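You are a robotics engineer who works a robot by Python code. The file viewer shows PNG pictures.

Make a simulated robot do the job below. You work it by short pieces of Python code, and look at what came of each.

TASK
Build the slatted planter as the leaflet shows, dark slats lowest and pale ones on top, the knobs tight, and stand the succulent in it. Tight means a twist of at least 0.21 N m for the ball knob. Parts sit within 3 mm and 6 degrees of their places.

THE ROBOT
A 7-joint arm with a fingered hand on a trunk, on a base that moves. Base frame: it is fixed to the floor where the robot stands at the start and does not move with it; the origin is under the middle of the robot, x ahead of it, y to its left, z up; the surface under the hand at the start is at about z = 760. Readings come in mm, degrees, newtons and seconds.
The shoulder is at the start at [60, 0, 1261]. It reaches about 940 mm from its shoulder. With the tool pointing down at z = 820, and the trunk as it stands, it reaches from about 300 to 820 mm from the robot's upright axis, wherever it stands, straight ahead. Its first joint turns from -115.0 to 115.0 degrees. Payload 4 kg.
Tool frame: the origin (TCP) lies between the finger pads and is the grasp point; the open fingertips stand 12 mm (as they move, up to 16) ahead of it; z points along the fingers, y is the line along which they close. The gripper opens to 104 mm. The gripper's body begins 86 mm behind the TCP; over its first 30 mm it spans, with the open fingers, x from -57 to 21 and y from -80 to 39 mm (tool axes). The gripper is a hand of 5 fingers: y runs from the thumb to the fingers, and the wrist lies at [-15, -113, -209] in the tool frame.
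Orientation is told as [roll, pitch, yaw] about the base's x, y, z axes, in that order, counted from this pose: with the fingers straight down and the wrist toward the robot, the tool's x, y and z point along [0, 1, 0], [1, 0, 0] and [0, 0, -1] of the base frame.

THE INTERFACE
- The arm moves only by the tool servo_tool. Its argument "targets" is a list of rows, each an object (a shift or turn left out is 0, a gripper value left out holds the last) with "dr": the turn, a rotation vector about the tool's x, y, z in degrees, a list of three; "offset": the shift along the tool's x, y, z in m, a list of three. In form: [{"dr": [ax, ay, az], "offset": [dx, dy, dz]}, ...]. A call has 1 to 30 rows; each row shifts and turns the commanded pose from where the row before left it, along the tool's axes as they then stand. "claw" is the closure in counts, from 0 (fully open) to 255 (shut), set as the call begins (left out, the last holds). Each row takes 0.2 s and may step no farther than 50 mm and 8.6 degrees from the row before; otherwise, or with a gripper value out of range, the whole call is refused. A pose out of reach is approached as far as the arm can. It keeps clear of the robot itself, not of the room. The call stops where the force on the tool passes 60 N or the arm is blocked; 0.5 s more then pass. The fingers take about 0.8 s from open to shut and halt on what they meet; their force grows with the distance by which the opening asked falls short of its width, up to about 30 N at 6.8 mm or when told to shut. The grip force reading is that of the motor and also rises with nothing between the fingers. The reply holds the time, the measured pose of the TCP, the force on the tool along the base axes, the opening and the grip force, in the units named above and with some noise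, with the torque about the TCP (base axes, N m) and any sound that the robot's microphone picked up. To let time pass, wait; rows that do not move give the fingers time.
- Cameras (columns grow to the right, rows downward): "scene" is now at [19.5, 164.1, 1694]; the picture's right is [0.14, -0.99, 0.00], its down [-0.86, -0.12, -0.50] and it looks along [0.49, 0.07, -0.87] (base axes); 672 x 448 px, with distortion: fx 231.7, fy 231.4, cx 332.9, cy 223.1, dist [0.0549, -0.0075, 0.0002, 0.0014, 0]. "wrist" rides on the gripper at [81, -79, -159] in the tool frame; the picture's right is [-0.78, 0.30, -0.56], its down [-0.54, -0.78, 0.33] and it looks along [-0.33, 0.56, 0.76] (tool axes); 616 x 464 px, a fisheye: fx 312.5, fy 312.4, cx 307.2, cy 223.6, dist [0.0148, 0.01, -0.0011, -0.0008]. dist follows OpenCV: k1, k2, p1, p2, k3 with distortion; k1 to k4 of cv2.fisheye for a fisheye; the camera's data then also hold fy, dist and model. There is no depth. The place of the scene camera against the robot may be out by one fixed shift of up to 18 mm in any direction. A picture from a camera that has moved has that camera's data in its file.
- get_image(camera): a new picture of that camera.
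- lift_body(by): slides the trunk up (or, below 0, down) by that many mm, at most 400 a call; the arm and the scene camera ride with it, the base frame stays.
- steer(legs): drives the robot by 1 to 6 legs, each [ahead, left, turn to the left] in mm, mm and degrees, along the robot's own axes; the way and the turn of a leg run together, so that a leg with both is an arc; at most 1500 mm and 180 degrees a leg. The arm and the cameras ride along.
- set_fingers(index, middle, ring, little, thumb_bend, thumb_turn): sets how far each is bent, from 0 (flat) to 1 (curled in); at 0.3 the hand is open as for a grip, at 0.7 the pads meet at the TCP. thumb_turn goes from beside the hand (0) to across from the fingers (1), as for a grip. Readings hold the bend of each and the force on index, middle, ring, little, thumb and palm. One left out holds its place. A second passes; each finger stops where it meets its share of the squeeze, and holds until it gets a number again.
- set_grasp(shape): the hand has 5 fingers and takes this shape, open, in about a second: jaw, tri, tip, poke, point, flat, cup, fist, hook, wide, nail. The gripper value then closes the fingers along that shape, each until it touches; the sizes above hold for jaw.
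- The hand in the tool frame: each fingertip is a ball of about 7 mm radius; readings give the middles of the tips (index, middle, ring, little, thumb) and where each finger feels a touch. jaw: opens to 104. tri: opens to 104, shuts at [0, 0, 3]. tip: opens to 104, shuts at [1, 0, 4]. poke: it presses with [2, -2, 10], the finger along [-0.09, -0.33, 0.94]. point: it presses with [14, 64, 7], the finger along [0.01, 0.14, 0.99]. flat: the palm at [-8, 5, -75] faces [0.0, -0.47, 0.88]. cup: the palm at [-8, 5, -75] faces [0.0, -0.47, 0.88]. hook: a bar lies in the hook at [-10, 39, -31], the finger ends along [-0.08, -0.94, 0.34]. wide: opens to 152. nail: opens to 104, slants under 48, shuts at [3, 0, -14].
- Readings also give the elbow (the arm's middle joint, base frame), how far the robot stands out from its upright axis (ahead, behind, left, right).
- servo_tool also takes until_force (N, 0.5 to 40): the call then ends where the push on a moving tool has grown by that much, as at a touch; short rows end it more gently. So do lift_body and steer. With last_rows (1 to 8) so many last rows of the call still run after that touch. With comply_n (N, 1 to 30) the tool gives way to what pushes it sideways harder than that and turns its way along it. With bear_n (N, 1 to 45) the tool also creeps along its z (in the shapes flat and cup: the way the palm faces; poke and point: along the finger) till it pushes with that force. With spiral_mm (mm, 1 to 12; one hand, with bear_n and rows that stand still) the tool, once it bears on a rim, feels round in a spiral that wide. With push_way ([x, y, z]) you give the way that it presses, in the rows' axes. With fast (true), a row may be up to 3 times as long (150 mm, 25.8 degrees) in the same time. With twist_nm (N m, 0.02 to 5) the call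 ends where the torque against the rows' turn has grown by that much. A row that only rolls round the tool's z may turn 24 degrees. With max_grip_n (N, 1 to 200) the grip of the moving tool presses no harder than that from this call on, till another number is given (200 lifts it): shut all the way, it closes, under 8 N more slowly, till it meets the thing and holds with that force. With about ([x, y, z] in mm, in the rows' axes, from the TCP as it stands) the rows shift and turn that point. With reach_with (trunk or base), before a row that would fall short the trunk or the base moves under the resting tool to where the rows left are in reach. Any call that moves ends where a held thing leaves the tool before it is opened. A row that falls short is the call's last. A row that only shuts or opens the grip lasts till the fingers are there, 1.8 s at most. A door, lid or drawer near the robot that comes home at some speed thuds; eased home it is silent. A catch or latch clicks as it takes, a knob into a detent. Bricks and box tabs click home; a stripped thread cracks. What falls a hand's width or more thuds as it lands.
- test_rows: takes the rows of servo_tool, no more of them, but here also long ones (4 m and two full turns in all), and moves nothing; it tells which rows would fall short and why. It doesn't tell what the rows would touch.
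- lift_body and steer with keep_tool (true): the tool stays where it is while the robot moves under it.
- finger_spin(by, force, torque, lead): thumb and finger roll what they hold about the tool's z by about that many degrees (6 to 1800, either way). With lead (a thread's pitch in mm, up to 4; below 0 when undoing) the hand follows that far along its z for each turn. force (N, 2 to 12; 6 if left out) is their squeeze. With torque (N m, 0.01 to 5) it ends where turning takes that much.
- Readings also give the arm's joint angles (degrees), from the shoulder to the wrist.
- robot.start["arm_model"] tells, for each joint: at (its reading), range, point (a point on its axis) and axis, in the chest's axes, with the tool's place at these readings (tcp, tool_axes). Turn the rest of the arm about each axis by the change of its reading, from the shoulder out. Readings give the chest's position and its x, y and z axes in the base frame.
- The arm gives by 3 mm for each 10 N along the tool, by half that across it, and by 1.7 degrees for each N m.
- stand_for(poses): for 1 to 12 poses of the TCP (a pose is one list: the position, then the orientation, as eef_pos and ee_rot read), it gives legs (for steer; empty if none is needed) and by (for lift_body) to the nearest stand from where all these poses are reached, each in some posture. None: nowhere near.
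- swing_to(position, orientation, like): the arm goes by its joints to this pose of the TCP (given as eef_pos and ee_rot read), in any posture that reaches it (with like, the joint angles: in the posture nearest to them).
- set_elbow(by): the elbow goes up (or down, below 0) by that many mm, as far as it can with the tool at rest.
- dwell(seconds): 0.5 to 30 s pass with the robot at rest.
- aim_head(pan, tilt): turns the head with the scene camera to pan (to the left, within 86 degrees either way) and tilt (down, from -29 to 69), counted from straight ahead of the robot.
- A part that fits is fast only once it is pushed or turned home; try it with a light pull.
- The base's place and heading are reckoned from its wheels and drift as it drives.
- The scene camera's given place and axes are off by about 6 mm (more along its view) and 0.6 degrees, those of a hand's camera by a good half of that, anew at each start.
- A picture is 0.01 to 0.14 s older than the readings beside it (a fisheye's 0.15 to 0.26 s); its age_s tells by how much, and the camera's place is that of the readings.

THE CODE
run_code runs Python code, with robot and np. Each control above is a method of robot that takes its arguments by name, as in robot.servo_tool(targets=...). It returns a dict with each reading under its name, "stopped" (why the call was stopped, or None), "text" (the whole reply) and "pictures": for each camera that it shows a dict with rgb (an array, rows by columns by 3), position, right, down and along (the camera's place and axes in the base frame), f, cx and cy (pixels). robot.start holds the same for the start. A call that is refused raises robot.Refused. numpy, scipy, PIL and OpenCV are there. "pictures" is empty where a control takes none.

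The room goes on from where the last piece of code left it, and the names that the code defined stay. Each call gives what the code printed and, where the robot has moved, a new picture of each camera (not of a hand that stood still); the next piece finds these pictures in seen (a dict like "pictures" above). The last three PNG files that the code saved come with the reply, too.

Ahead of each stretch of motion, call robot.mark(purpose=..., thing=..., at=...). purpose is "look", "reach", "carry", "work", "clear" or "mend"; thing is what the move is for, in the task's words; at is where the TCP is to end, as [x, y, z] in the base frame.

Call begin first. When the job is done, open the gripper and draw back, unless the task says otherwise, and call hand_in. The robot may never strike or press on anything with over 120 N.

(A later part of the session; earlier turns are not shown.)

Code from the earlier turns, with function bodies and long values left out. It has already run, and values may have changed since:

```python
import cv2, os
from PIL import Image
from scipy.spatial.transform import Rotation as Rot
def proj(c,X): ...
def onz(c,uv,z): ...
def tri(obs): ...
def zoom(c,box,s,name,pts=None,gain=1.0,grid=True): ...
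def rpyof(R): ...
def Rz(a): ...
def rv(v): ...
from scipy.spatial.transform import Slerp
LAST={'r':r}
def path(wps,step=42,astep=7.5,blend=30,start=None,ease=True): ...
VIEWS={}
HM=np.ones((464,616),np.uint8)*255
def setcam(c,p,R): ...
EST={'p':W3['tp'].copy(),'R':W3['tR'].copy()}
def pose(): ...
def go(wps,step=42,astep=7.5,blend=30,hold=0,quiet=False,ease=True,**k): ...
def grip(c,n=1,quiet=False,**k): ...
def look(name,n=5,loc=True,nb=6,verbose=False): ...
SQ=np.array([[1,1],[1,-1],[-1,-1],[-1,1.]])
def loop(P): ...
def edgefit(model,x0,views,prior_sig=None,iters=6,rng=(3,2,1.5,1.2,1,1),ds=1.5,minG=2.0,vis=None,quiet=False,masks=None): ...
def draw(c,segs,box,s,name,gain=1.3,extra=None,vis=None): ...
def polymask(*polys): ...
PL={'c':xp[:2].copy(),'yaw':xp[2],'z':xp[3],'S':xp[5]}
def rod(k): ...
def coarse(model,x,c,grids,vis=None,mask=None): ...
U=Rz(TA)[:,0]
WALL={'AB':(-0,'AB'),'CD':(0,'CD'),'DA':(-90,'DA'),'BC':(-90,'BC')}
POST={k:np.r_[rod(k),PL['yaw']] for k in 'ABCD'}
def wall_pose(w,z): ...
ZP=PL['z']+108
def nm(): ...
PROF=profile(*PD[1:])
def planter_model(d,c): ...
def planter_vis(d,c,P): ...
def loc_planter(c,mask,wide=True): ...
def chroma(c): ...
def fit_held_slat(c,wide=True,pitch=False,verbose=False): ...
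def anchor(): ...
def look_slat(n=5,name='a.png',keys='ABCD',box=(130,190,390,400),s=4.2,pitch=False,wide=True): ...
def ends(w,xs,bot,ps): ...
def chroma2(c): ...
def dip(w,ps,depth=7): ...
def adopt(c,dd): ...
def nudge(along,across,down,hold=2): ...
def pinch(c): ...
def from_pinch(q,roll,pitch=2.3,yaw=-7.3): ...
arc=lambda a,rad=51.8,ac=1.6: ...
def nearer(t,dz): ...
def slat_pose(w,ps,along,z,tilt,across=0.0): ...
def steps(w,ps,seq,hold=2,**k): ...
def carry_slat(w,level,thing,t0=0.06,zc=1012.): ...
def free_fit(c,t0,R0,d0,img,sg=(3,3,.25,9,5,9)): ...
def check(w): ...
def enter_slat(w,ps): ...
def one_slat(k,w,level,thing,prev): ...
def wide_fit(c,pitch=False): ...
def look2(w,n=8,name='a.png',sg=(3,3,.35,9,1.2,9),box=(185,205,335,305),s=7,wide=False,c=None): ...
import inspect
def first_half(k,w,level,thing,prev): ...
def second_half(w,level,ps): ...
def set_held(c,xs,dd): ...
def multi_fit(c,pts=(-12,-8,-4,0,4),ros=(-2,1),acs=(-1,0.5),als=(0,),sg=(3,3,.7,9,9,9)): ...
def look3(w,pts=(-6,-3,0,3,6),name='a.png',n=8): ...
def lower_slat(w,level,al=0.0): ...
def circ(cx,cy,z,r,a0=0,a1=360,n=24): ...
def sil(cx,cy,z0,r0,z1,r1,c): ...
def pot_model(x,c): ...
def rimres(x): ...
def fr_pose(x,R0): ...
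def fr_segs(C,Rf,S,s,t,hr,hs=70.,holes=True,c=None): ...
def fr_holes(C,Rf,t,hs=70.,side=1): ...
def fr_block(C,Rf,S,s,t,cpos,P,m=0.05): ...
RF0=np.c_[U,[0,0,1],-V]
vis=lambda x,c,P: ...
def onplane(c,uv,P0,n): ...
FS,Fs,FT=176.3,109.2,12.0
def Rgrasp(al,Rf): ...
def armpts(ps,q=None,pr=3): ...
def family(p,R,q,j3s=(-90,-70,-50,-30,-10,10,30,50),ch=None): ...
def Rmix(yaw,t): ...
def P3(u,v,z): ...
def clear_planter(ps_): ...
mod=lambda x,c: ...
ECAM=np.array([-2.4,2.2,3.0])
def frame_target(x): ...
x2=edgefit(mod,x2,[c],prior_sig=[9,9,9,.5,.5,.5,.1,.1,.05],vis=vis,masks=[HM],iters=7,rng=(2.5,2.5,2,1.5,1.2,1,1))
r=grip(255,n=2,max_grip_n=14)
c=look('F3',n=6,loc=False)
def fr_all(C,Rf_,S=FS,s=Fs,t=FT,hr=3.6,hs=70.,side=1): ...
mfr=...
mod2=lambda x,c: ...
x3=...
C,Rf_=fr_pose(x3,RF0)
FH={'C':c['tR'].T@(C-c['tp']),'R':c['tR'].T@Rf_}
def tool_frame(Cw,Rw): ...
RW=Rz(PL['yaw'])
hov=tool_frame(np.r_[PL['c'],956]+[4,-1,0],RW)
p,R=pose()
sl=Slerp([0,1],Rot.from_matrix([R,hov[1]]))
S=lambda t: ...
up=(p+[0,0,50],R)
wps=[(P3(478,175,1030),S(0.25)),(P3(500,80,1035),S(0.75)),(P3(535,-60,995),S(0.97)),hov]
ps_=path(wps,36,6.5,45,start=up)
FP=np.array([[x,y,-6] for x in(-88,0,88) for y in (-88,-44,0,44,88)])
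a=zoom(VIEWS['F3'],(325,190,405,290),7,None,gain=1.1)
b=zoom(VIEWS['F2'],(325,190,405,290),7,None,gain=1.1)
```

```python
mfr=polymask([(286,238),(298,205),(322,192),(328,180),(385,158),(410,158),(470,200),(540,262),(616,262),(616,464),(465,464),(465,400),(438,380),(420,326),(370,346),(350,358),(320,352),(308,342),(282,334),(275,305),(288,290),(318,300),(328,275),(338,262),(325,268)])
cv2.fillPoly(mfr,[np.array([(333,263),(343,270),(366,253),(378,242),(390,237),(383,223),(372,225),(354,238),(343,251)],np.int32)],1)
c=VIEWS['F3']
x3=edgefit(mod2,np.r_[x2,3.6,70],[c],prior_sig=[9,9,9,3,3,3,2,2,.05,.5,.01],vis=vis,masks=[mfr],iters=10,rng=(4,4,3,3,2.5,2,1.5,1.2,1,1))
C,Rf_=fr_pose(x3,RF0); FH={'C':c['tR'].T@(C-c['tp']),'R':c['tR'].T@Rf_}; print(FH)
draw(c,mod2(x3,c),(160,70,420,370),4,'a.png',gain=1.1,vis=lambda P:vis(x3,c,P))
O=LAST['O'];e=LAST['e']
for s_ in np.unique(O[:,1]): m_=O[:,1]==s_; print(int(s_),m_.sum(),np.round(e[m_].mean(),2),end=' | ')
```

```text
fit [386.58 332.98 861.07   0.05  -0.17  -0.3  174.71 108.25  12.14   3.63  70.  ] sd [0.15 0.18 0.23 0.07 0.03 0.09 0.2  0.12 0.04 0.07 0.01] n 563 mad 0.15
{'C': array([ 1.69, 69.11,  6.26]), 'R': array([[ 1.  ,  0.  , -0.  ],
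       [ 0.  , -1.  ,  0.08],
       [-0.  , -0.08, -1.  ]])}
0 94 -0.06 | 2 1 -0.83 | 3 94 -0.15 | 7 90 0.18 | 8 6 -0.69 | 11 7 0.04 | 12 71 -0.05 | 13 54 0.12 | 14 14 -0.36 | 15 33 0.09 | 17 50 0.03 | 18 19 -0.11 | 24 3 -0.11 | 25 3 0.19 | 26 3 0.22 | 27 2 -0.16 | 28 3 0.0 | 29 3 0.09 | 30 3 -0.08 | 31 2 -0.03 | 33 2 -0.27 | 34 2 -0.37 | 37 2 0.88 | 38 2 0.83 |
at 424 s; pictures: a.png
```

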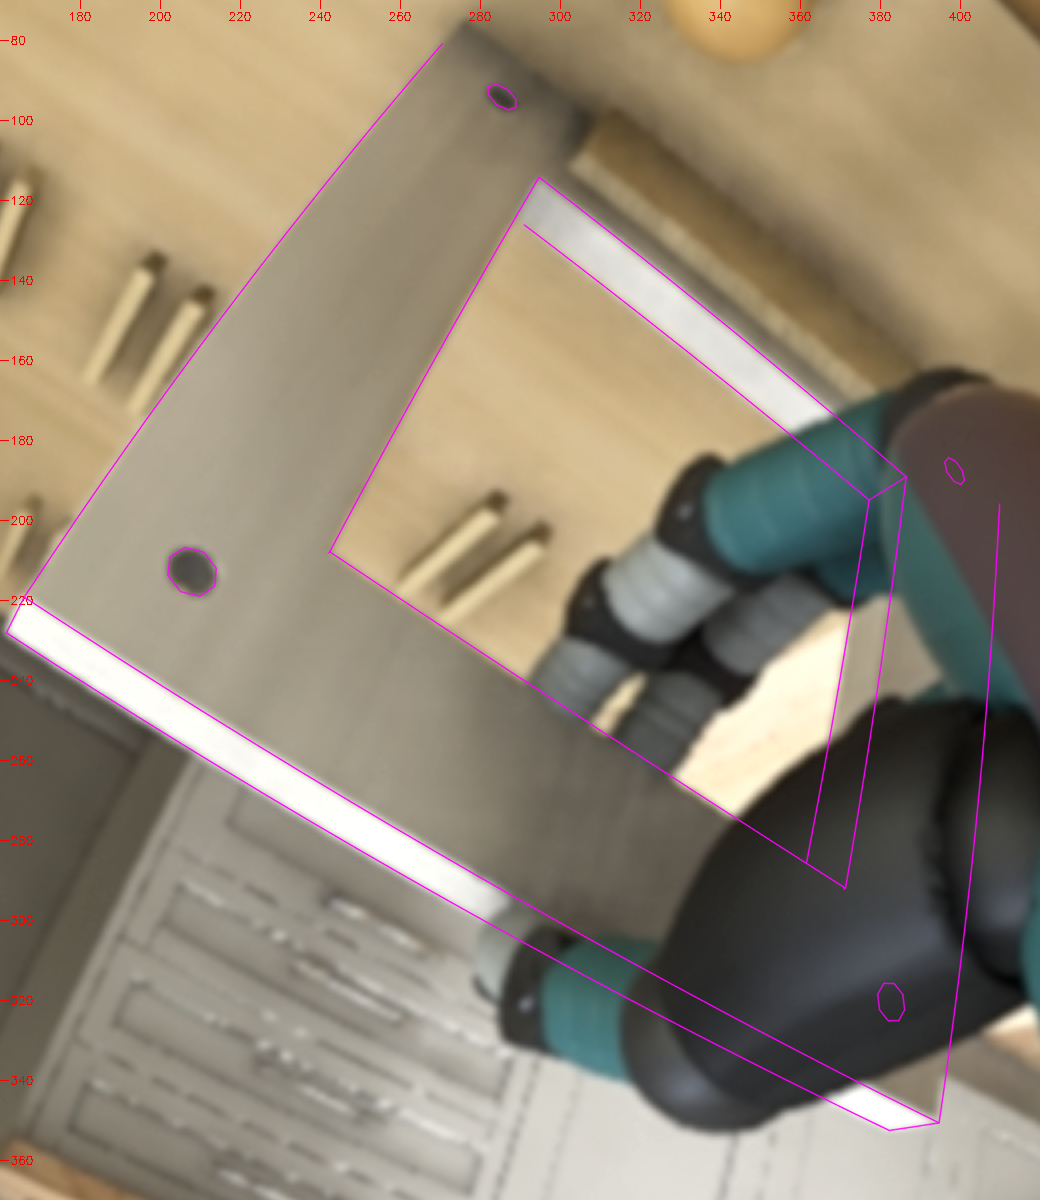

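```python
FS,Fs=174.7,108.25
def fit_frame(c,name='a.png',wide=False,sg=(3,3,3,3,3,3),mask=None,box=(140,50,440,380),s=3.3):
    p,R=c['tp'],c['tR']; R0_=R@FH['R']; piv=np.array([0,70.7,0]); P0=p+R@FH['C']+R0_@piv; mask=mfr if mask is None else mask
    def ps(d): Rw=R0_@rv(d[3:6]); return P0+R0_@d[:3]-Rw@piv,Rw
    m=lambda d,c:fr_all(*ps(d),FS,Fs,12.1); v=lambda d,c,P:~fr_block(*ps(d),FS,Fs,12.1,c['position'],P)
    d=np.zeros(6)
    if wide: d=coarse(m,d,c,[(3,np.arange(-3,10.1,.75)),(4,np.arange(-3,3.1,1)),(5,np.arange(-3,3.1,1)),(1,[-1,0,1]),(2,[-1.5,0,1.5])],v,mask)
    d=edgefit(m,d,[c],prior_sig=sg,vis=v,masks=[mask],iters=8,rng=(3,3,2.5,2,1.5,1.2,1,1))
    C,Rw=ps(d)
    if name: draw(c,m(d,c),box,s,name,gain=1.0,vis=lambda P:v(d,c,P))
    return C,Rw,d
def keep(c,C,Rw): FH.update(C=c['tR'].T@(C-c['tp']),R=c['tR'].T@Rw)
hov=tool_frame(np.r_[PL['c'],956]+[4,-1,0],RW)
robot.mark(purpose="carry",thing='top frame',at=tool_frame(np.r_[PL['c'],ZP+6],RW)[0].round(1).tolist())
p,R=pose(); sl=Slerp([0,1],Rot.from_matrix([R,hov[1]])); S=lambda t:sl(t).as_matrix()
r=go([(p+[0,0,50],R),(P3(478,175,1030),S(0.25)),(P3(487,137,1032),S(0.45))],step=30,astep=6,blend=20,hold=3)
c=look('F4',n=6,loc=False); C,Rw,d=fit_frame(c,wide=True)
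```

```text
stopped: None | time_s 426.5 | eef_pos [417.7, 286.1, 1031.0] | ee_rot [-8.4, 45.1, -89.9] | wrist_force [0.1, 0.0, -1.5] | ft_torque [0.05, 0.01, -0.02] | width 30.6 | grasp_force 13.7 | finger forces [7.3, 6.2, 0.0, 0.1, 12.6, 0.0] | joint angles [31.7, 38.4, 17.2, 105.5, -3.8, 44.0, 88.6] | chest position [-46.9, 192.4, 1258.2]
   + ['mean force: [0.0, -0.16, -0.85]', 'touch: [[9.1, 17.8, 3.9], [-8.9, 18.8, 2.4], -, -, [-0.6, -16.4, 3.0]]', "joints allow a turn about the tool's z of: [130.0, -130.0]"]
fit [-0.13  0.19  0.83  1.11  0.09  1.54] sd [0.04 0.08 0.15 0.05 0.07 0.03] n 642 mad 0.22
at 427 s; pictures: scene, wrist, a.png
```

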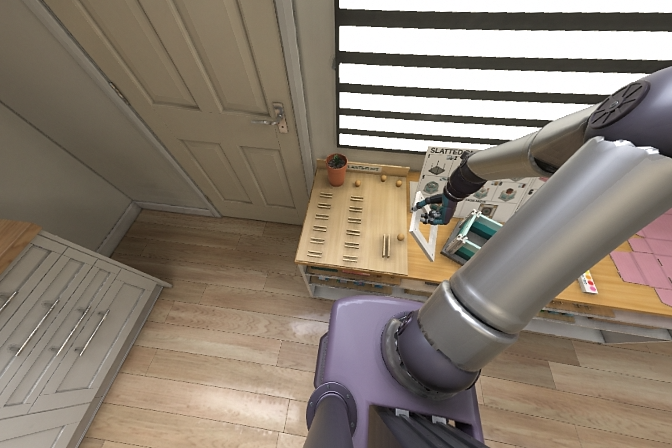

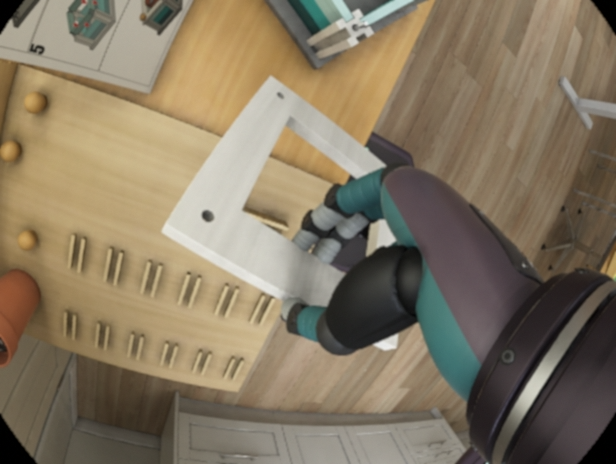

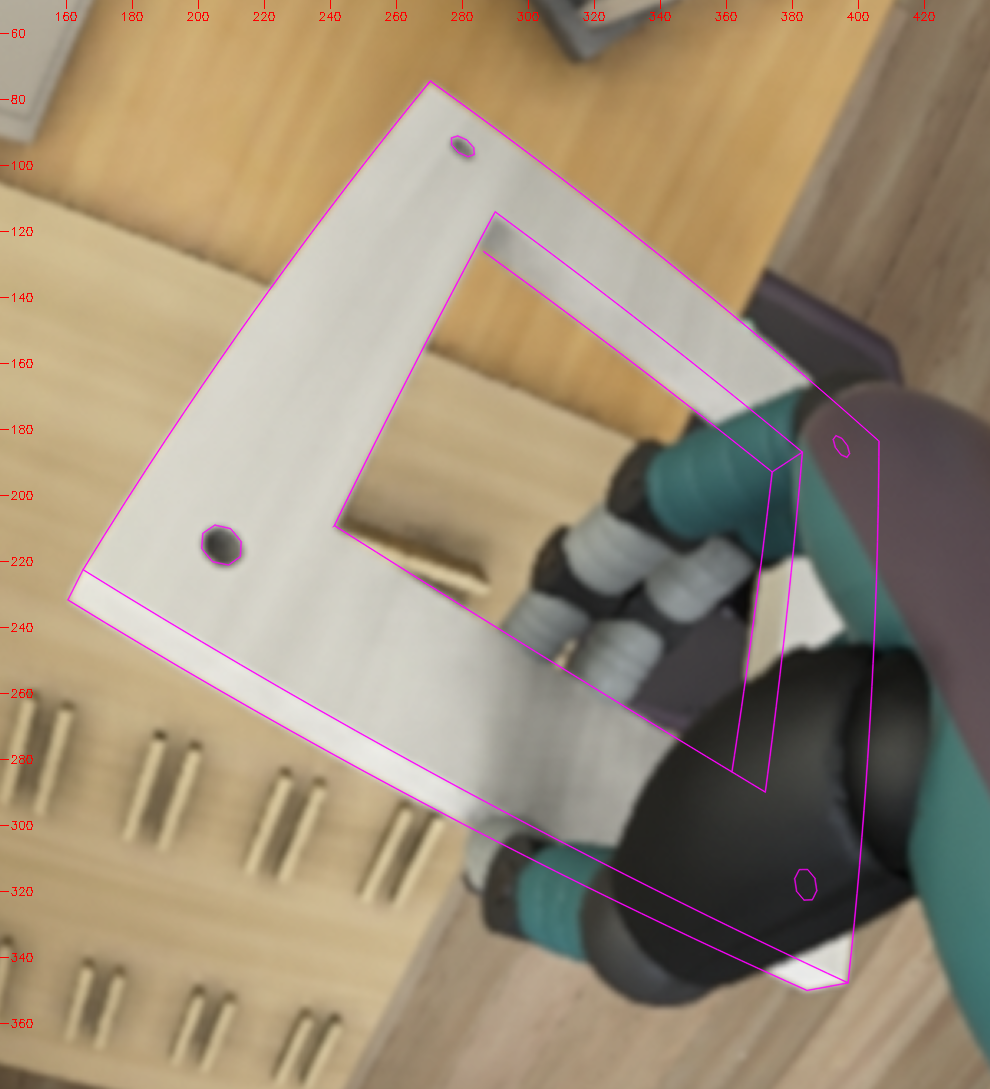

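```python
keep(c,C,Rw)
hov=tool_frame(np.r_[PL['c'],950]+[4.5,-1,1],RW)
p,R=pose(); sl=Slerp([0,1],Rot.from_matrix([R,hov[1]])); S=lambda t:sl(t).as_matrix()
r=go([(P3(502,70,1030),S(0.58)),(P3(537,-65,990),S(0.96)),hov],step=34,astep=6,blend=45,hold=3)
c=look('F5',n=8,loc=False); C,Rw,d=fit_frame(c,wide=True); print(C,np.degrees(Rot.from_matrix(Rw@RW.T).as_rotvec()))
```

```text
stopped: None | time_s 429.8 | eef_pos [550.4, 89.2, 952.2] | ee_rot [-0.1, -5.5, -101.9] | wrist_force [0.2, -0.2, -0.7] | ft_torque [0.1, -0.01, 0.01] | width 31.0 | grasp_force 13.5 | finger forces [7.3, 5.5, 0.1, 0.0, 12.6, 0.1] | joint angles [9.6, 65.5, -13.9, 73.0, -33.6, 58.7, 126.1] | chest position [-46.9, 192.8, 1259.9]
   + ['mean force: [0.01, 0.21, -1.36]', 'touch: [[8.5, 18.3, 4.6], [-8.9, 19.0, 2.7], -, -, [0.3, -16.3, 3.1]]', "joints allow a turn about the tool's z of: [80.0, -360.0]"]
fit [ 0.25  1.64  1.4   1.08 -0.61 -0.67] sd [0.03 0.14 0.22 0.07 0.07 0.03] n 582 mad 0.23
[538.07  21.77 952.72] [ 0.95 -0.52 -0.95]
at 430 s; pictures: scene, wrist, a.png
```

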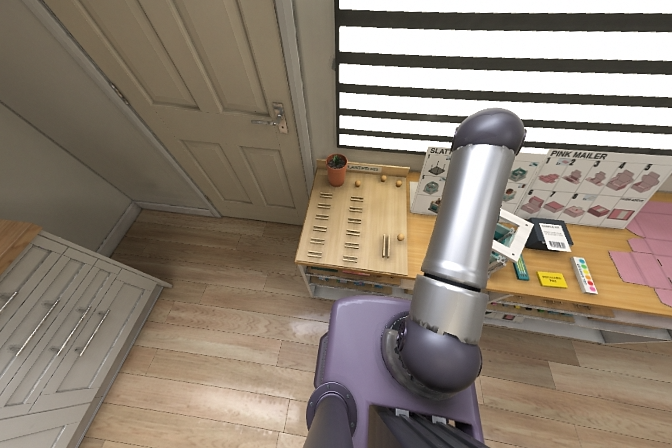

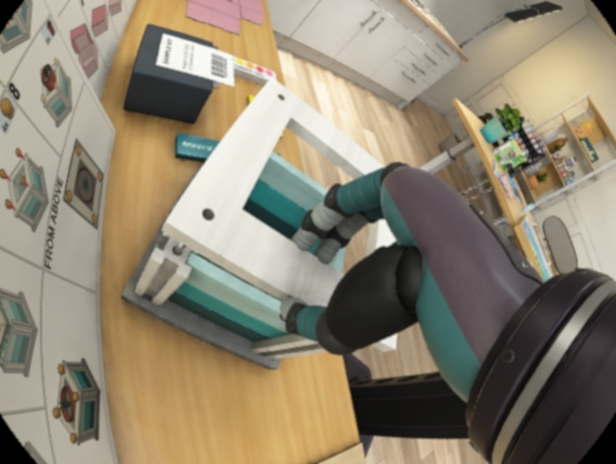

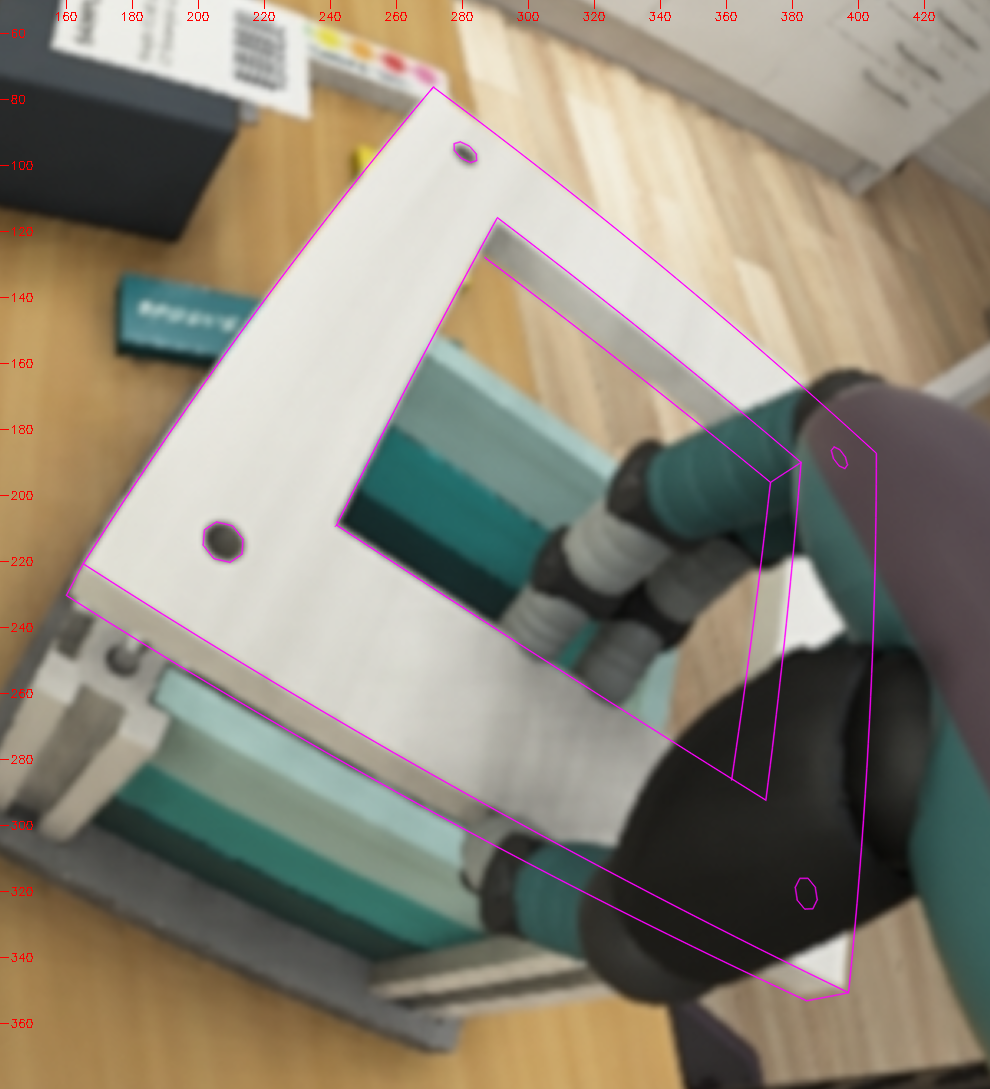

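```python
def boxes_block(boxes,cpos,P,m=0.15):
    out=np.zeros(len(P),bool); D=cpos-P; L=np.linalg.norm(D,axis=1,keepdims=True); D=D/L
    for Cb,Rb,h in boxes:
        o=(P-Cb)@Rb; d=D@Rb; d=np.where(np.abs(d)<1e-9,1e-9,d); hh=np.array(h)-m
        t1=(-hh-o)/d; t2=(hh-o)/d; tn=np.minimum(t1,t2).max(1); tf=np.maximum(t1,t2).min(1)
        out|=(tf>np.maximum(tn,0.4))
    return out
def frame_boxes(C,Rw,g=0.0):
    a=(FS+Fs)/4; w=(FS-Fs)/4+g
    return [(C+Rw@[s*a,0,0],Rw,(w,FS/2+g,6.05+g)) for s in(1,-1)]+[(C+Rw@[0,s*a,0],Rw,(FS/2+g,w,6.05+g)) for s in(1,-1)]
print(np.abs(PROF).max(), PROF[:6])
def planter_boxes():
    B=[(np.r_[PL['c'],PL['z']-6],RW,(93.8,93.8,6))]; hz=(ZP-PL['z'])/2; zc=PL['z']+hz
    for k in 'ABCD':
        Rk=Rz(POST[k][2]); c0=np.r_[POST[k][:2],zc]; B.append((c0,Rk,(9,9,hz)))
        for s in SQ: B.append((c0+Rk@np.r_[s*10.27,0],Rk,(4.72,4.72,hz)))
    for w in WALL:
        b,Rw=wall_pose(w,zc); B.append((b,Rw,(4.7,60,hz)))
    return B
def planter_segs(slats=True):
    segs=[]
    for k in 'ABCD':
        top=np.r_[POST[k][:2],ZP]+np.c_[PROF,np.zeros(20)]@Rz(POST[k][2]).T; segs+=loop(top)
        for P,pr in zip(top,PROF):
            if np.abs(pr).max()>14: segs.append((P,np.r_[P[:2],PL['z']]))
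    segs+=loop(np.r_[PL['c'],PL['z']]+np.c_[SQ*93.8,np.zeros(4)]@RW.T)
    if slats:
        for w in WALL:
            b,Rw=wall_pose(w,ZP-0.2)
            for s in (1,-1): segs.append((b+Rw@[s*4.7,54,0],b+Rw@[s*4.7,-54,0]))
    return [(np.array(a),np.array(b)) for a,b in segs]
def loc_planter2(c,occ,mask,name='b.png',wide=True,slats=True,sg=(9,9,3,.25,.25,1),box=(110,130,370,380),s=4):
    SG=np.array(planter_segs(slats)); PB=planter_boxes(); C0=np.r_[PL['c'],ZP]
    T=lambda d,P:(P-C0)@rv(d[3:6]).T+C0+d[:3]; Ti=lambda d,P:(P-C0-d[:3])@rv(d[3:6])+C0
    m=lambda d,c:list(zip(T(d,SG[:,0]),T(d,SG[:,1])))
    v=lambda d,c,P:~boxes_block(PB,Ti(d,c['position']),Ti(d,P))&~boxes_block(occ,c['position'],P)
    d=np.zeros(6)
    if wide: d=coarse(m,d,c,[(0,np.arange(-7,7.1,1)),(1,np.arange(-6,6.1,1)),(2,[-2,0,2])],v,mask)
    d=edgefit(m,d,[c],prior_sig=sg,vis=v,masks=[mask],iters=7,rng=(2.5,2,1.5,1.2,1,1,1))
    if name: draw(c,m(d,c),box,s,name,gain=1.2,vis=lambda P:v(d,c,P))
    return d,T,Ti
c=VIEWS['F5']
dP,T,Ti=loc_planter2(c,frame_boxes(C,Rw,1.5),mfr)
print(np.round(Ti(dP,fr_holes(C,Rw,12,side=-1)),2)); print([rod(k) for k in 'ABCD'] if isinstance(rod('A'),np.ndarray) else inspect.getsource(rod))
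a=zoom(c,(350,205,405,275),9,None,gain=1.0); b=zoom(c,(360,310,415,380),9,None,gain=1.0); Image.fromarray(np.hstack([a,b])).save('c.png')
```

```text
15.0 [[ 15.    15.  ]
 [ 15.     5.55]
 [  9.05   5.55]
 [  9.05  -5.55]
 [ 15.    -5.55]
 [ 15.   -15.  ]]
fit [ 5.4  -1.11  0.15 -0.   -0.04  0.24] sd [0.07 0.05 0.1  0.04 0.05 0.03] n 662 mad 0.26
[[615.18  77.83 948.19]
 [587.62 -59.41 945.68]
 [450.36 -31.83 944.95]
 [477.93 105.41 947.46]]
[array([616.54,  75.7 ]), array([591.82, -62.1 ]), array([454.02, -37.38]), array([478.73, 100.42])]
at 430 s; pictures: b.png, c.png
```

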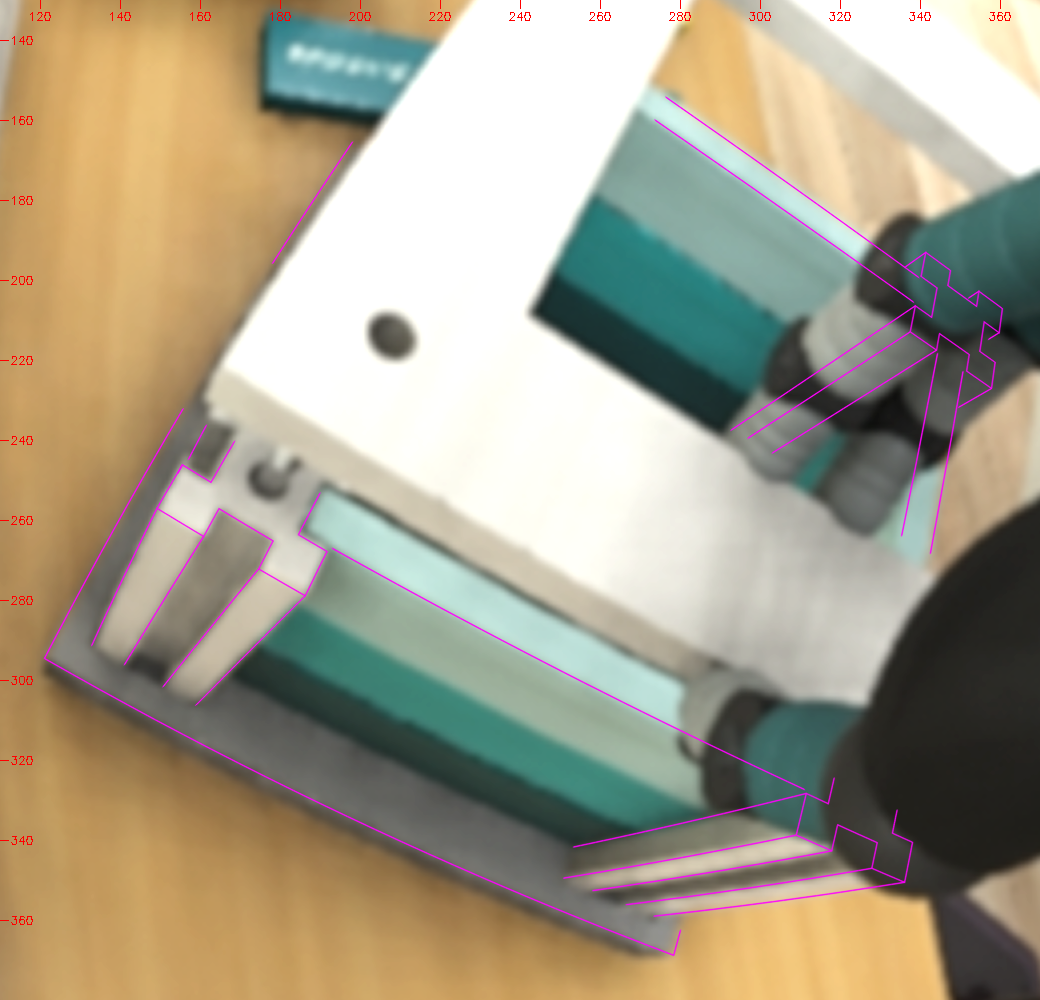

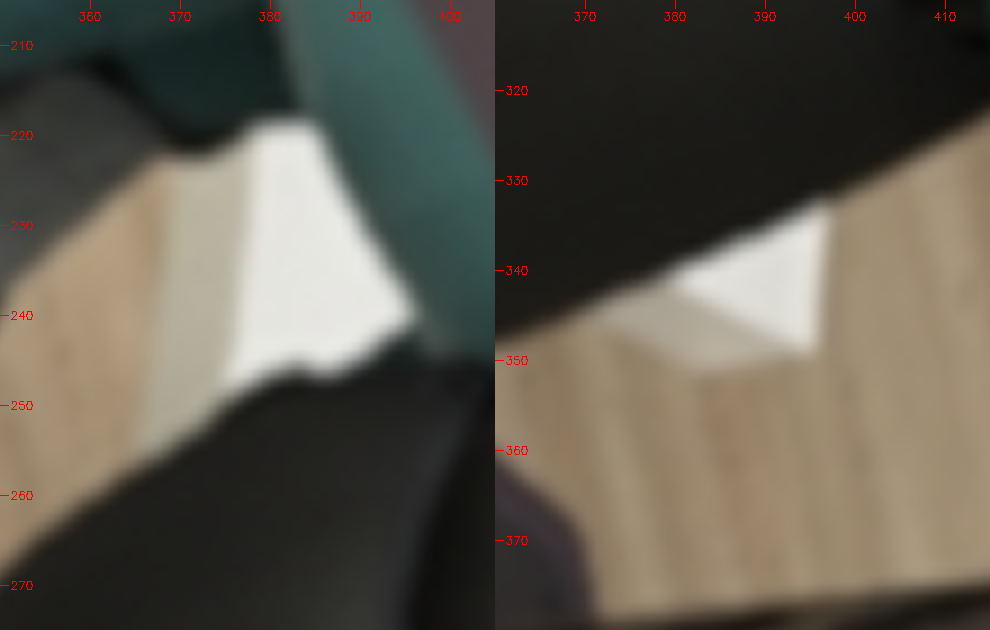

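```python
cand=[]
for k,cv_ in VIEWS.items():
    if k.startswith('S') and 'tp' in cv_ and 905<cv_['tp'][2]<960 and cv_['tp'][1]<150 and int(k[1:])>58: cand.append(k); print(k,cv_['tp'].round(0),round(rpyof(cv_['tR'])[2]),end=' ; ')
sel=['S59','S62','S67','S69','S74','S76','S91','S93','S100','S108']
def rod_segs(xy,zt,r,c):
    s,az,h=sil(xy[0],xy[1],ZP+1,r,zt,r,c); return circ(xy[0],xy[1],zt,r,n=10)+s
tiles=[]
for k in ['S59','S67','S74','S91']:
    cv_=VIEWS[k]; row=[]
    for q in 'ABCD':
        u=proj(cv_,np.r_[rod(q),912])[0].round().astype(int)
        row.append(draw(cv_,rod_segs(rod(q),919,2.7,cv_),(u[0]-15,u[1]-13,u[0]+15,u[1]+13),10,None,gain=1.1))
    tiles.append(np.hstack(row))
Image.fromarray(np.vstack(tiles)).save('a.png')
```

```text
S59 [559.  83. 944.] -100 ; S60 [558.  83. 923.] -105 ; S61 [558.  83. 922.] -104 ; S62 [558.  83. 923.] -104 ; S63 [558.  81. 917.] -104 ; S67 [470.  46. 946.] -10 ; S68 [470.  45. 926.] -10 ; S69 [471.  44. 923.] -10 ; S70 [473.  44. 915.] -10 ; S74 [606.  19. 945.] -10 ; S75 [609.  17. 926.] -8 ; S76 [608.  16. 922.] -8 ; S77 [607.  17. 916.] -8 ; S78 [607.  17. 916.] -8 ; S79 [609.  20. 923.] -9 ; S80 [609.  16. 922.] -10 ; S81 [608.  16. 916.] -10 ; S84 [611.  16. 926.] -9 ; S85 [610.  16. 922.] -8 ; S86 [610.  18. 914.] -8 ; S91 [531. -51. 946.] -100 ; S92 [532. -52. 925.] -99 ; S93 [533. -54. 924.] -100 ; S94 [534. -54. 924.] -100 ; S95 [532. -55. 916.] -100 ; S100 [563.  83. 947.] -99 ; S101 [558.  84. 925.] -103 ; S102 [558.  82. 923.] -103 ; S103 [558.  81. 915.] -103 ; S108 [470.  47. 948.] -10 ; S109 [471.  44. 926.] -11 ; S110 [471.  44. 924.] -12 ; S111 [473.  44. 923.] -11 ; S112 [473.  43. 916.] -12 ;
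at 430 s; pictures: a.png
```

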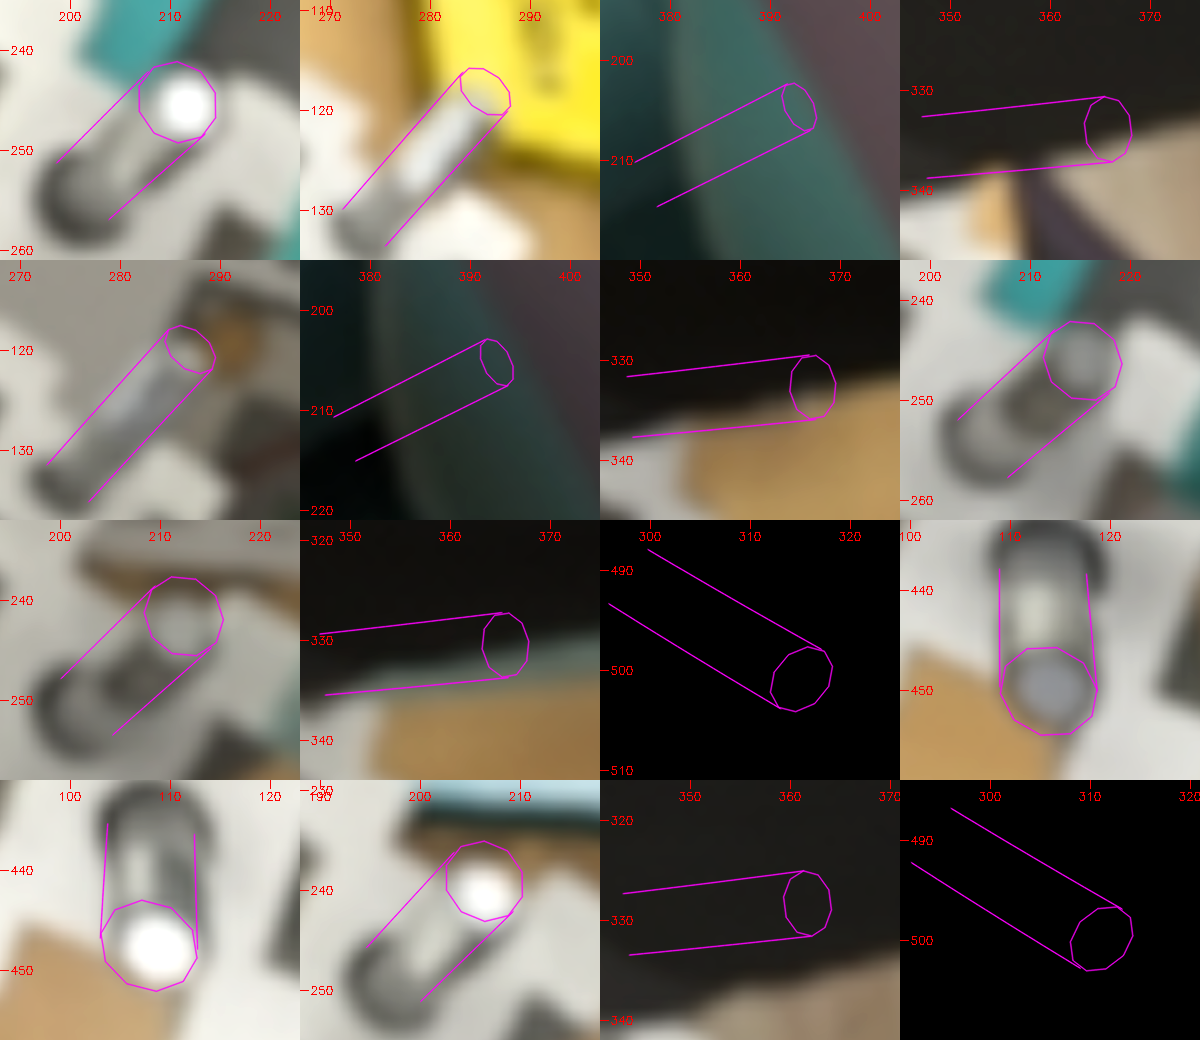

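```python
Vw=VIEWS
print('A',tri([(Vw['S59'],(211.6,245.6)),(Vw['S74'],(211.9,242.6)),(Vw['S91'],(108.8,447.8))]))
print('D',tri([(Vw['S67'],(215.2,246.2)),(Vw['S74'],(113.8,449.8))]))
for z_ in (918.5,919.5): print('B',onz(Vw['S91'],(206.4,237.4),z_),'A',onz(Vw['S59'],(211.6,245.6),z_),onz(Vw['S91'],(108.8,447.8),z_),'D',onz(Vw['S67'],(215.2,246.2),z_),onz(Vw['S74'],(113.8,449.8),z_))
c=VIEWS['F5']
cv2.fillPoly(mfr,[np.array([(371,346),(398,334),(410,330),(410,360),(371,360)],np.int32)],1)
def fit_frame(c,name='a.png',wide=False,sg=(3,3,3,3,3,3),mask=None,box=(140,50,440,380),s=3.3,size=False,rng=(3,3,2.5,2,2,1.5,1.2,1,1)):
    p,R=c['tp'],c['tR']; R0_=R@FH['R']; piv=np.array([0,70.7,0]); P0=p+R@FH['C']+R0_@piv; mask=mfr if mask is None else mask
    def ps(d): Rw=R0_@rv(d[3:6]); return P0+R0_@d[:3]-Rw@piv,Rw
    m=lambda d,c:fr_all(*ps(d),FS+d[6],Fs+d[7],12.1); v=lambda d,c,P:~fr_block(*ps(d),FS+d[6],Fs+d[7],12.1,c['position'],P)
    d=np.zeros(8)
    if wide: d=coarse(m,d,c,[(3,np.arange(-3,3.1,.75)),(4,np.arange(-3,3.1,1)),(5,np.arange(-3,3.1,1)),(1,[-1,0,1]),(2,[-1.5,0,1.5])],v,mask)
    d=edgefit(m,d,[c],prior_sig=list(sg)+([1,1] if size else [.001,.001]),vis=v,masks=[mask],iters=len(rng),rng=rng)
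    C,Rw=ps(d)
    if name: draw(c,m(d,c),box,s,name,gain=1.0,vis=lambda P:v(d,c,P))
    return C,Rw,d
def segres():
    O=LAST['O'];e=LAST['e']
    print(' | '.join('%d n%d %.2f'%(s_,(O[:,1]==s_).sum(),np.median(e[O[:,1]==s_])) for s_ in np.unique(O[:,1]) if s_<24))
for k in ('F4','F5'):
    C,Rw,d=fit_frame(VIEWS[k],size=True); segres()
C,Rw,d=fit_frame(c); segres()
```

```text
A (array([615.89,  75.73, 918.85]), [[-0.1, 0.0], [0.1, -0.1], [0.2, -0.0]])
D (array([478.77, 100.38, 918.62]), [[-0.1, -0.0], [0.1, 0.0]])
B [[592.07 -63.37 918.5 ]] A [[615.78  75.54 918.5 ]] [[615.97  75.87 918.5 ]] D [[478.81 100.3  918.5 ]] [[478.74 100.43 918.5 ]]
B [[592.25 -62.97 919.5 ]] A [[615.99  75.93 919.5 ]] [[616.03  75.54 919.5 ]] D [[478.41 100.52 919.5 ]] [[479.08 100.5  919.5 ]]
fit [-0.25 -1.04 -1.22 -0.22  0.29 -0.04  0.74 -0.31] sd [0.1  0.23 0.25 0.05 0.07 0.03 0.21 0.14] n 641 mad 0.16
0 n121 0.04 | 1 n86 -0.04 | 2 n6 -0.05 | 3 n86 -0.47 | 7 n87 0.20 | 8 n6 0.02 | 11 n8 0.47 | 12 n70 -0.05 | 13 n38 0.72 | 14 n14 -0.44 | 15 n19 0.52 | 17 n52 0.16 | 18 n18 -0.27
fit [-0.31 -1.46 -2.36  0.36  0.02 -0.75  1.52 -0.45] sd [0.09 0.21 0.23 0.05 0.07 0.03 0.19 0.13] n 627 mad 0.14
0 n119 -0.01 | 1 n82 -0.01 | 2 n6 0.08 | 3 n94 0.11 | 7 n53 -0.52 | 8 n6 0.13 | 11 n8 -0.01 | 12 n69 0.08 | 13 n55 -0.16 | 14 n15 -0.06 | 15 n32 -0.15 | 17 n46 0.54 | 18 n14 0.76
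fit [ 0.25  1.64  1.4   1.09 -0.61 -0.67  0.   -0.  ] sd [0.03 0.14 0.22 0.07 0.07 0.03 0.   0.  ] n 582 mad 0.23
0 n118 0.04 | 1 n79 0.20 | 3 n96 0.06 | 7 n39 0.39 | 8 n7 0.06 | 12 n70 -0.10 | 13 n51 -0.50 | 15 n31 -0.59 | 17 n45 0.32 | 18 n18 -0.55
at 430 s; pictures: a.png
```

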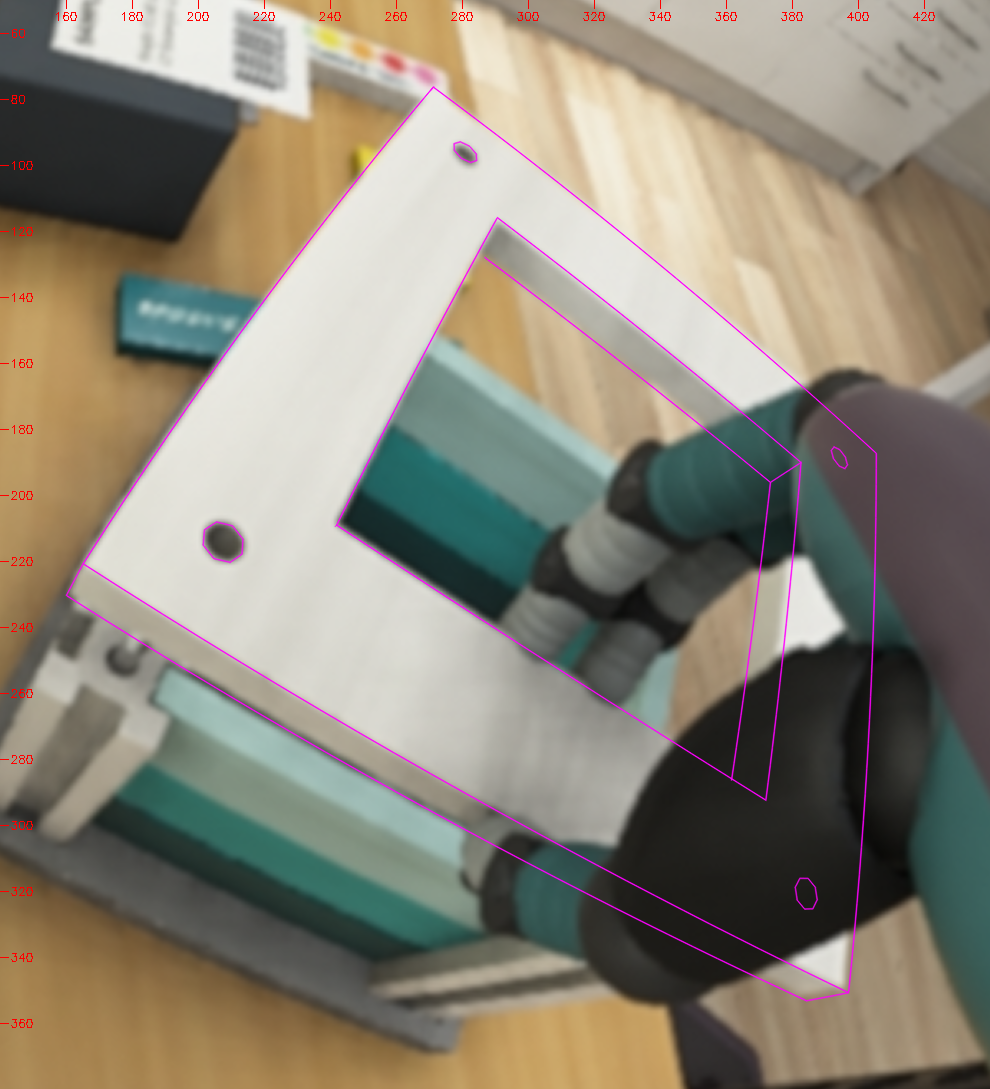

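```python
FS,Fs=176.,108.
def fit_frame(c,name='a.png',wide=False,sg=(3,3,3,3,3,3),mask=None,box=(140,50,440,380),s=3.3,rng=(3,3,2.5,2,2,1.5,1.2,1,1)):
    p,R=c['tp'],c['tR']; R0_=R@FH['R']; piv=np.array([0,71.,0]); P0=p+R@FH['C']+R0_@piv; mask=mfr if mask is None else mask
    def ps(d): Rw=R0_@rv(d[3:6]); return P0+R0_@d[:3]-Rw@piv,Rw
    m=lambda d,c:fr_all(*ps(d),FS+d[6],Fs-d[6],12.+d[7]); v=lambda d,c,P:~fr_block(*ps(d),FS+d[6],Fs-d[6],12.+d[7],c['position'],P)
    d=np.zeros(8)
    if wide: d=coarse(m,d,c,[(3,np.arange(-3,3.1,.75)),(4,np.arange(-3,3.1,1)),(5,np.arange(-3,3.1,1)),(1,[-1,0,1]),(2,[-1.5,0,1.5])],v,mask)
    d=edgefit(m,d,[c],prior_sig=list(sg)+[1,.3],vis=v,masks=[mask],iters=len(rng),rng=rng)
    C,Rw=ps(d)
    if name: draw(c,m(d,c),box,s,name,gain=1.0,vis=lambda P:v(d,c,P))
    return C,Rw,d
for k in ('F3','F4','F5'):
    cc=VIEWS[k]; C,Rw,d=fit_frame(cc); segres(); print(k,'bar in tool',cc['tR'].T@(C+71*Rw[:,1]-cc['tp'])+ECAM)
RC=np.array([535.3,18.95]); RW=Rz(PL['yaw']); RY=Rz(-10.1)
RODS=np.array([np.r_[RC,918.7]+RY@[a*70,b*70,0] for a,b in SQ]); print(RODS)
def hole_err(C,Rw):
    E=(fr_holes(C,Rw,12,side=-1)-RODS)@RY; print('holes - rod tips (A,B,C,D)',E.round(1).tolist()); return E
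def adopt_planter(c,d,Ti):
    setcam(c,Ti(d,c['tp']),rv(d[3:6]).T@c['tR']); EST['p'],EST['R']=c['tp'].copy(),c['tR'].copy()
c=VIEWS['F5']; keep(c,C,Rw)
dP,T,Ti=loc_planter2(c,frame_boxes(C,Rw,1.5),mfr,name=None); adopt_planter(c,dP,Ti)
E=hole_err(c['tp']+c['tR']@FH['C'],c['tR']@FH['R'])
```

```text
fit [-0.05 -1.05 -1.8  -1.27  0.14 -1.64 -0.58  0.45] sd [0.05 0.13 0.19 0.06 0.08 0.04 0.06 0.07] n 613 mad 0.14
0 n99 -0.04 | 1 n44 0.19 | 2 n3 -0.75 | 3 n95 -0.15 | 7 n89 0.08 | 8 n6 -0.43 | 11 n7 0.09 | 12 n71 -0.11 | 13 n54 -0.02 | 14 n14 -0.49 | 15 n33 0.14 | 17 n50 0.08 | 18 n19 -0.02
F3 bar in tool [-0.78  1.26  4.97]
fit [-0.4  -1.39 -1.55 -0.21  0.3  -0.05 -0.22  0.29] sd [0.04 0.12 0.16 0.05 0.07 0.03 0.06 0.08] n 640 mad 0.17
0 n121 0.05 | 1 n86 -0.08 | 2 n6 -0.11 | 3 n86 -0.34 | 7 n87 0.16 | 8 n6 0.03 | 11 n8 0.50 | 12 n70 -0.08 | 13 n38 0.67 | 14 n14 -0.52 | 15 n19 0.57 | 17 n52 0.24 | 18 n18 -0.22
F4 bar in tool [-1.12  1.63  4.76]
fit [-0.29 -1.41 -1.94  0.4  -0.01 -0.76  0.24 -0.69] sd [0.04 0.11 0.16 0.05 0.07 0.03 0.05 0.08] n 643 mad 0.11
0 n119 -0.02 | 1 n82 0.08 | 2 n6 0.09 | 3 n94 0.07 | 7 n66 -0.15 | 8 n6 0.14 | 11 n7 -0.11 | 12 n69 0.11 | 13 n54 -0.07 | 14 n15 -0.02 | 15 n32 -0.15 | 17 n48 -0.08 | 18 n17 0.21
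F5 bar in tool [-1.01  1.62  5.14]
[[616.49  75.59 918.7 ]
 [591.94 -62.24 918.7 ]
 [454.11 -37.69 918.7 ]
 [478.66 100.14 918.7 ]]
fit [ 5.4  -1.11  0.16 -0.   -0.04  0.24] sd [0.07 0.05 0.1  0.04 0.05 0.03] n 664 mad 0.26
holes - rod tips (A,B,C,D) [[-2.3, -1.2, 25.4], [-5.6, -1.2, 24.6], [-5.6, 2.1, 25.3], [-2.3, 2.0, 26.2]]
at 430 s; pictures: a.png
```

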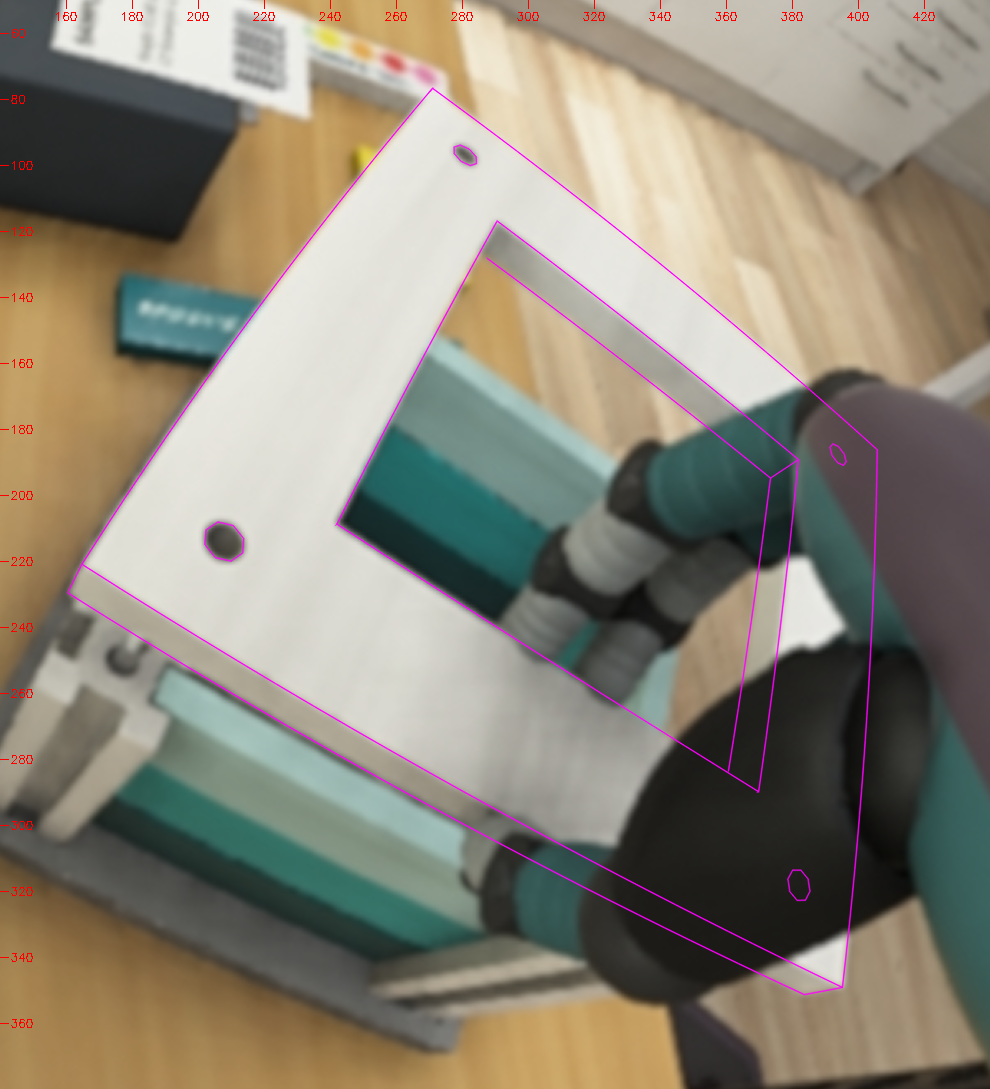

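```python
def fpose(h,off=(0,0),tilt=0): return tool_frame(np.r_[RC,918.7+6+h]+RY@[off[0],off[1],0],RY@rv([tilt,0,0]))
def look_frame(name,n=8):
    c=look(name,n=n,loc=False); C,Rw,d=fit_frame(c); keep(c,C,Rw)
    dP,T,Ti=loc_planter2(c,frame_boxes(C,Rw,1.5),mfr); adopt_planter(c,dP,Ti)
    return c,hole_err(c['tp']+c['tR']@FH['C'],c['tR']@FH['R'])
r=go([fpose(4)],step=10,hold=2)
c,E=look_frame('F6')
```

```text
stopped: None | time_s 431.1 | eef_pos [553.2, 85.9, 931.1] | ee_rot [0.4, -6.0, -100.7] | wrist_force [1.0, -0.4, -1.7] | ft_torque [0.11, -0.02, 0.0] | width 31.0 | grasp_force 14.5 | finger forces [7.2, 5.4, 0.0, 0.0, 12.7, 0.0] | joint angles [9.2, 68.6, -14.6, 71.8, -34.2, 56.7, 127.2] | chest position [-46.8, 192.8, 1259.9]
   + ['mean force: [0.14, 0.42, -1.16]', 'touch: [[10.0, 17.8, 4.2], [-8.9, 18.8, 3.0], -, -, [0.0, -16.6, 3.4]]', "joints allow a turn about the tool's z of: [80.0, -60.0]"]
fit [-0.03 -0.09 -0.2  -0.02  0.01 -0.02  0.29 -0.56] sd [0.04 0.12 0.17 0.05 0.06 0.03 0.05 0.08] n 648 mad 0.08
fit [ 5.34 -1.33  0.53  0.07  0.05  0.34] sd [0.08 0.07 0.11 0.05 0.05 0.04] n 555 mad 0.26
holes - rod tips (A,B,C,D) [[0.9, -2.0, 3.8], [0.1, -2.0, 4.5], [0.1, -1.2, 4.0], [0.9, -1.2, 3.3]]
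at 431 s; pictures: scene, wrist, a.png, b.png
```

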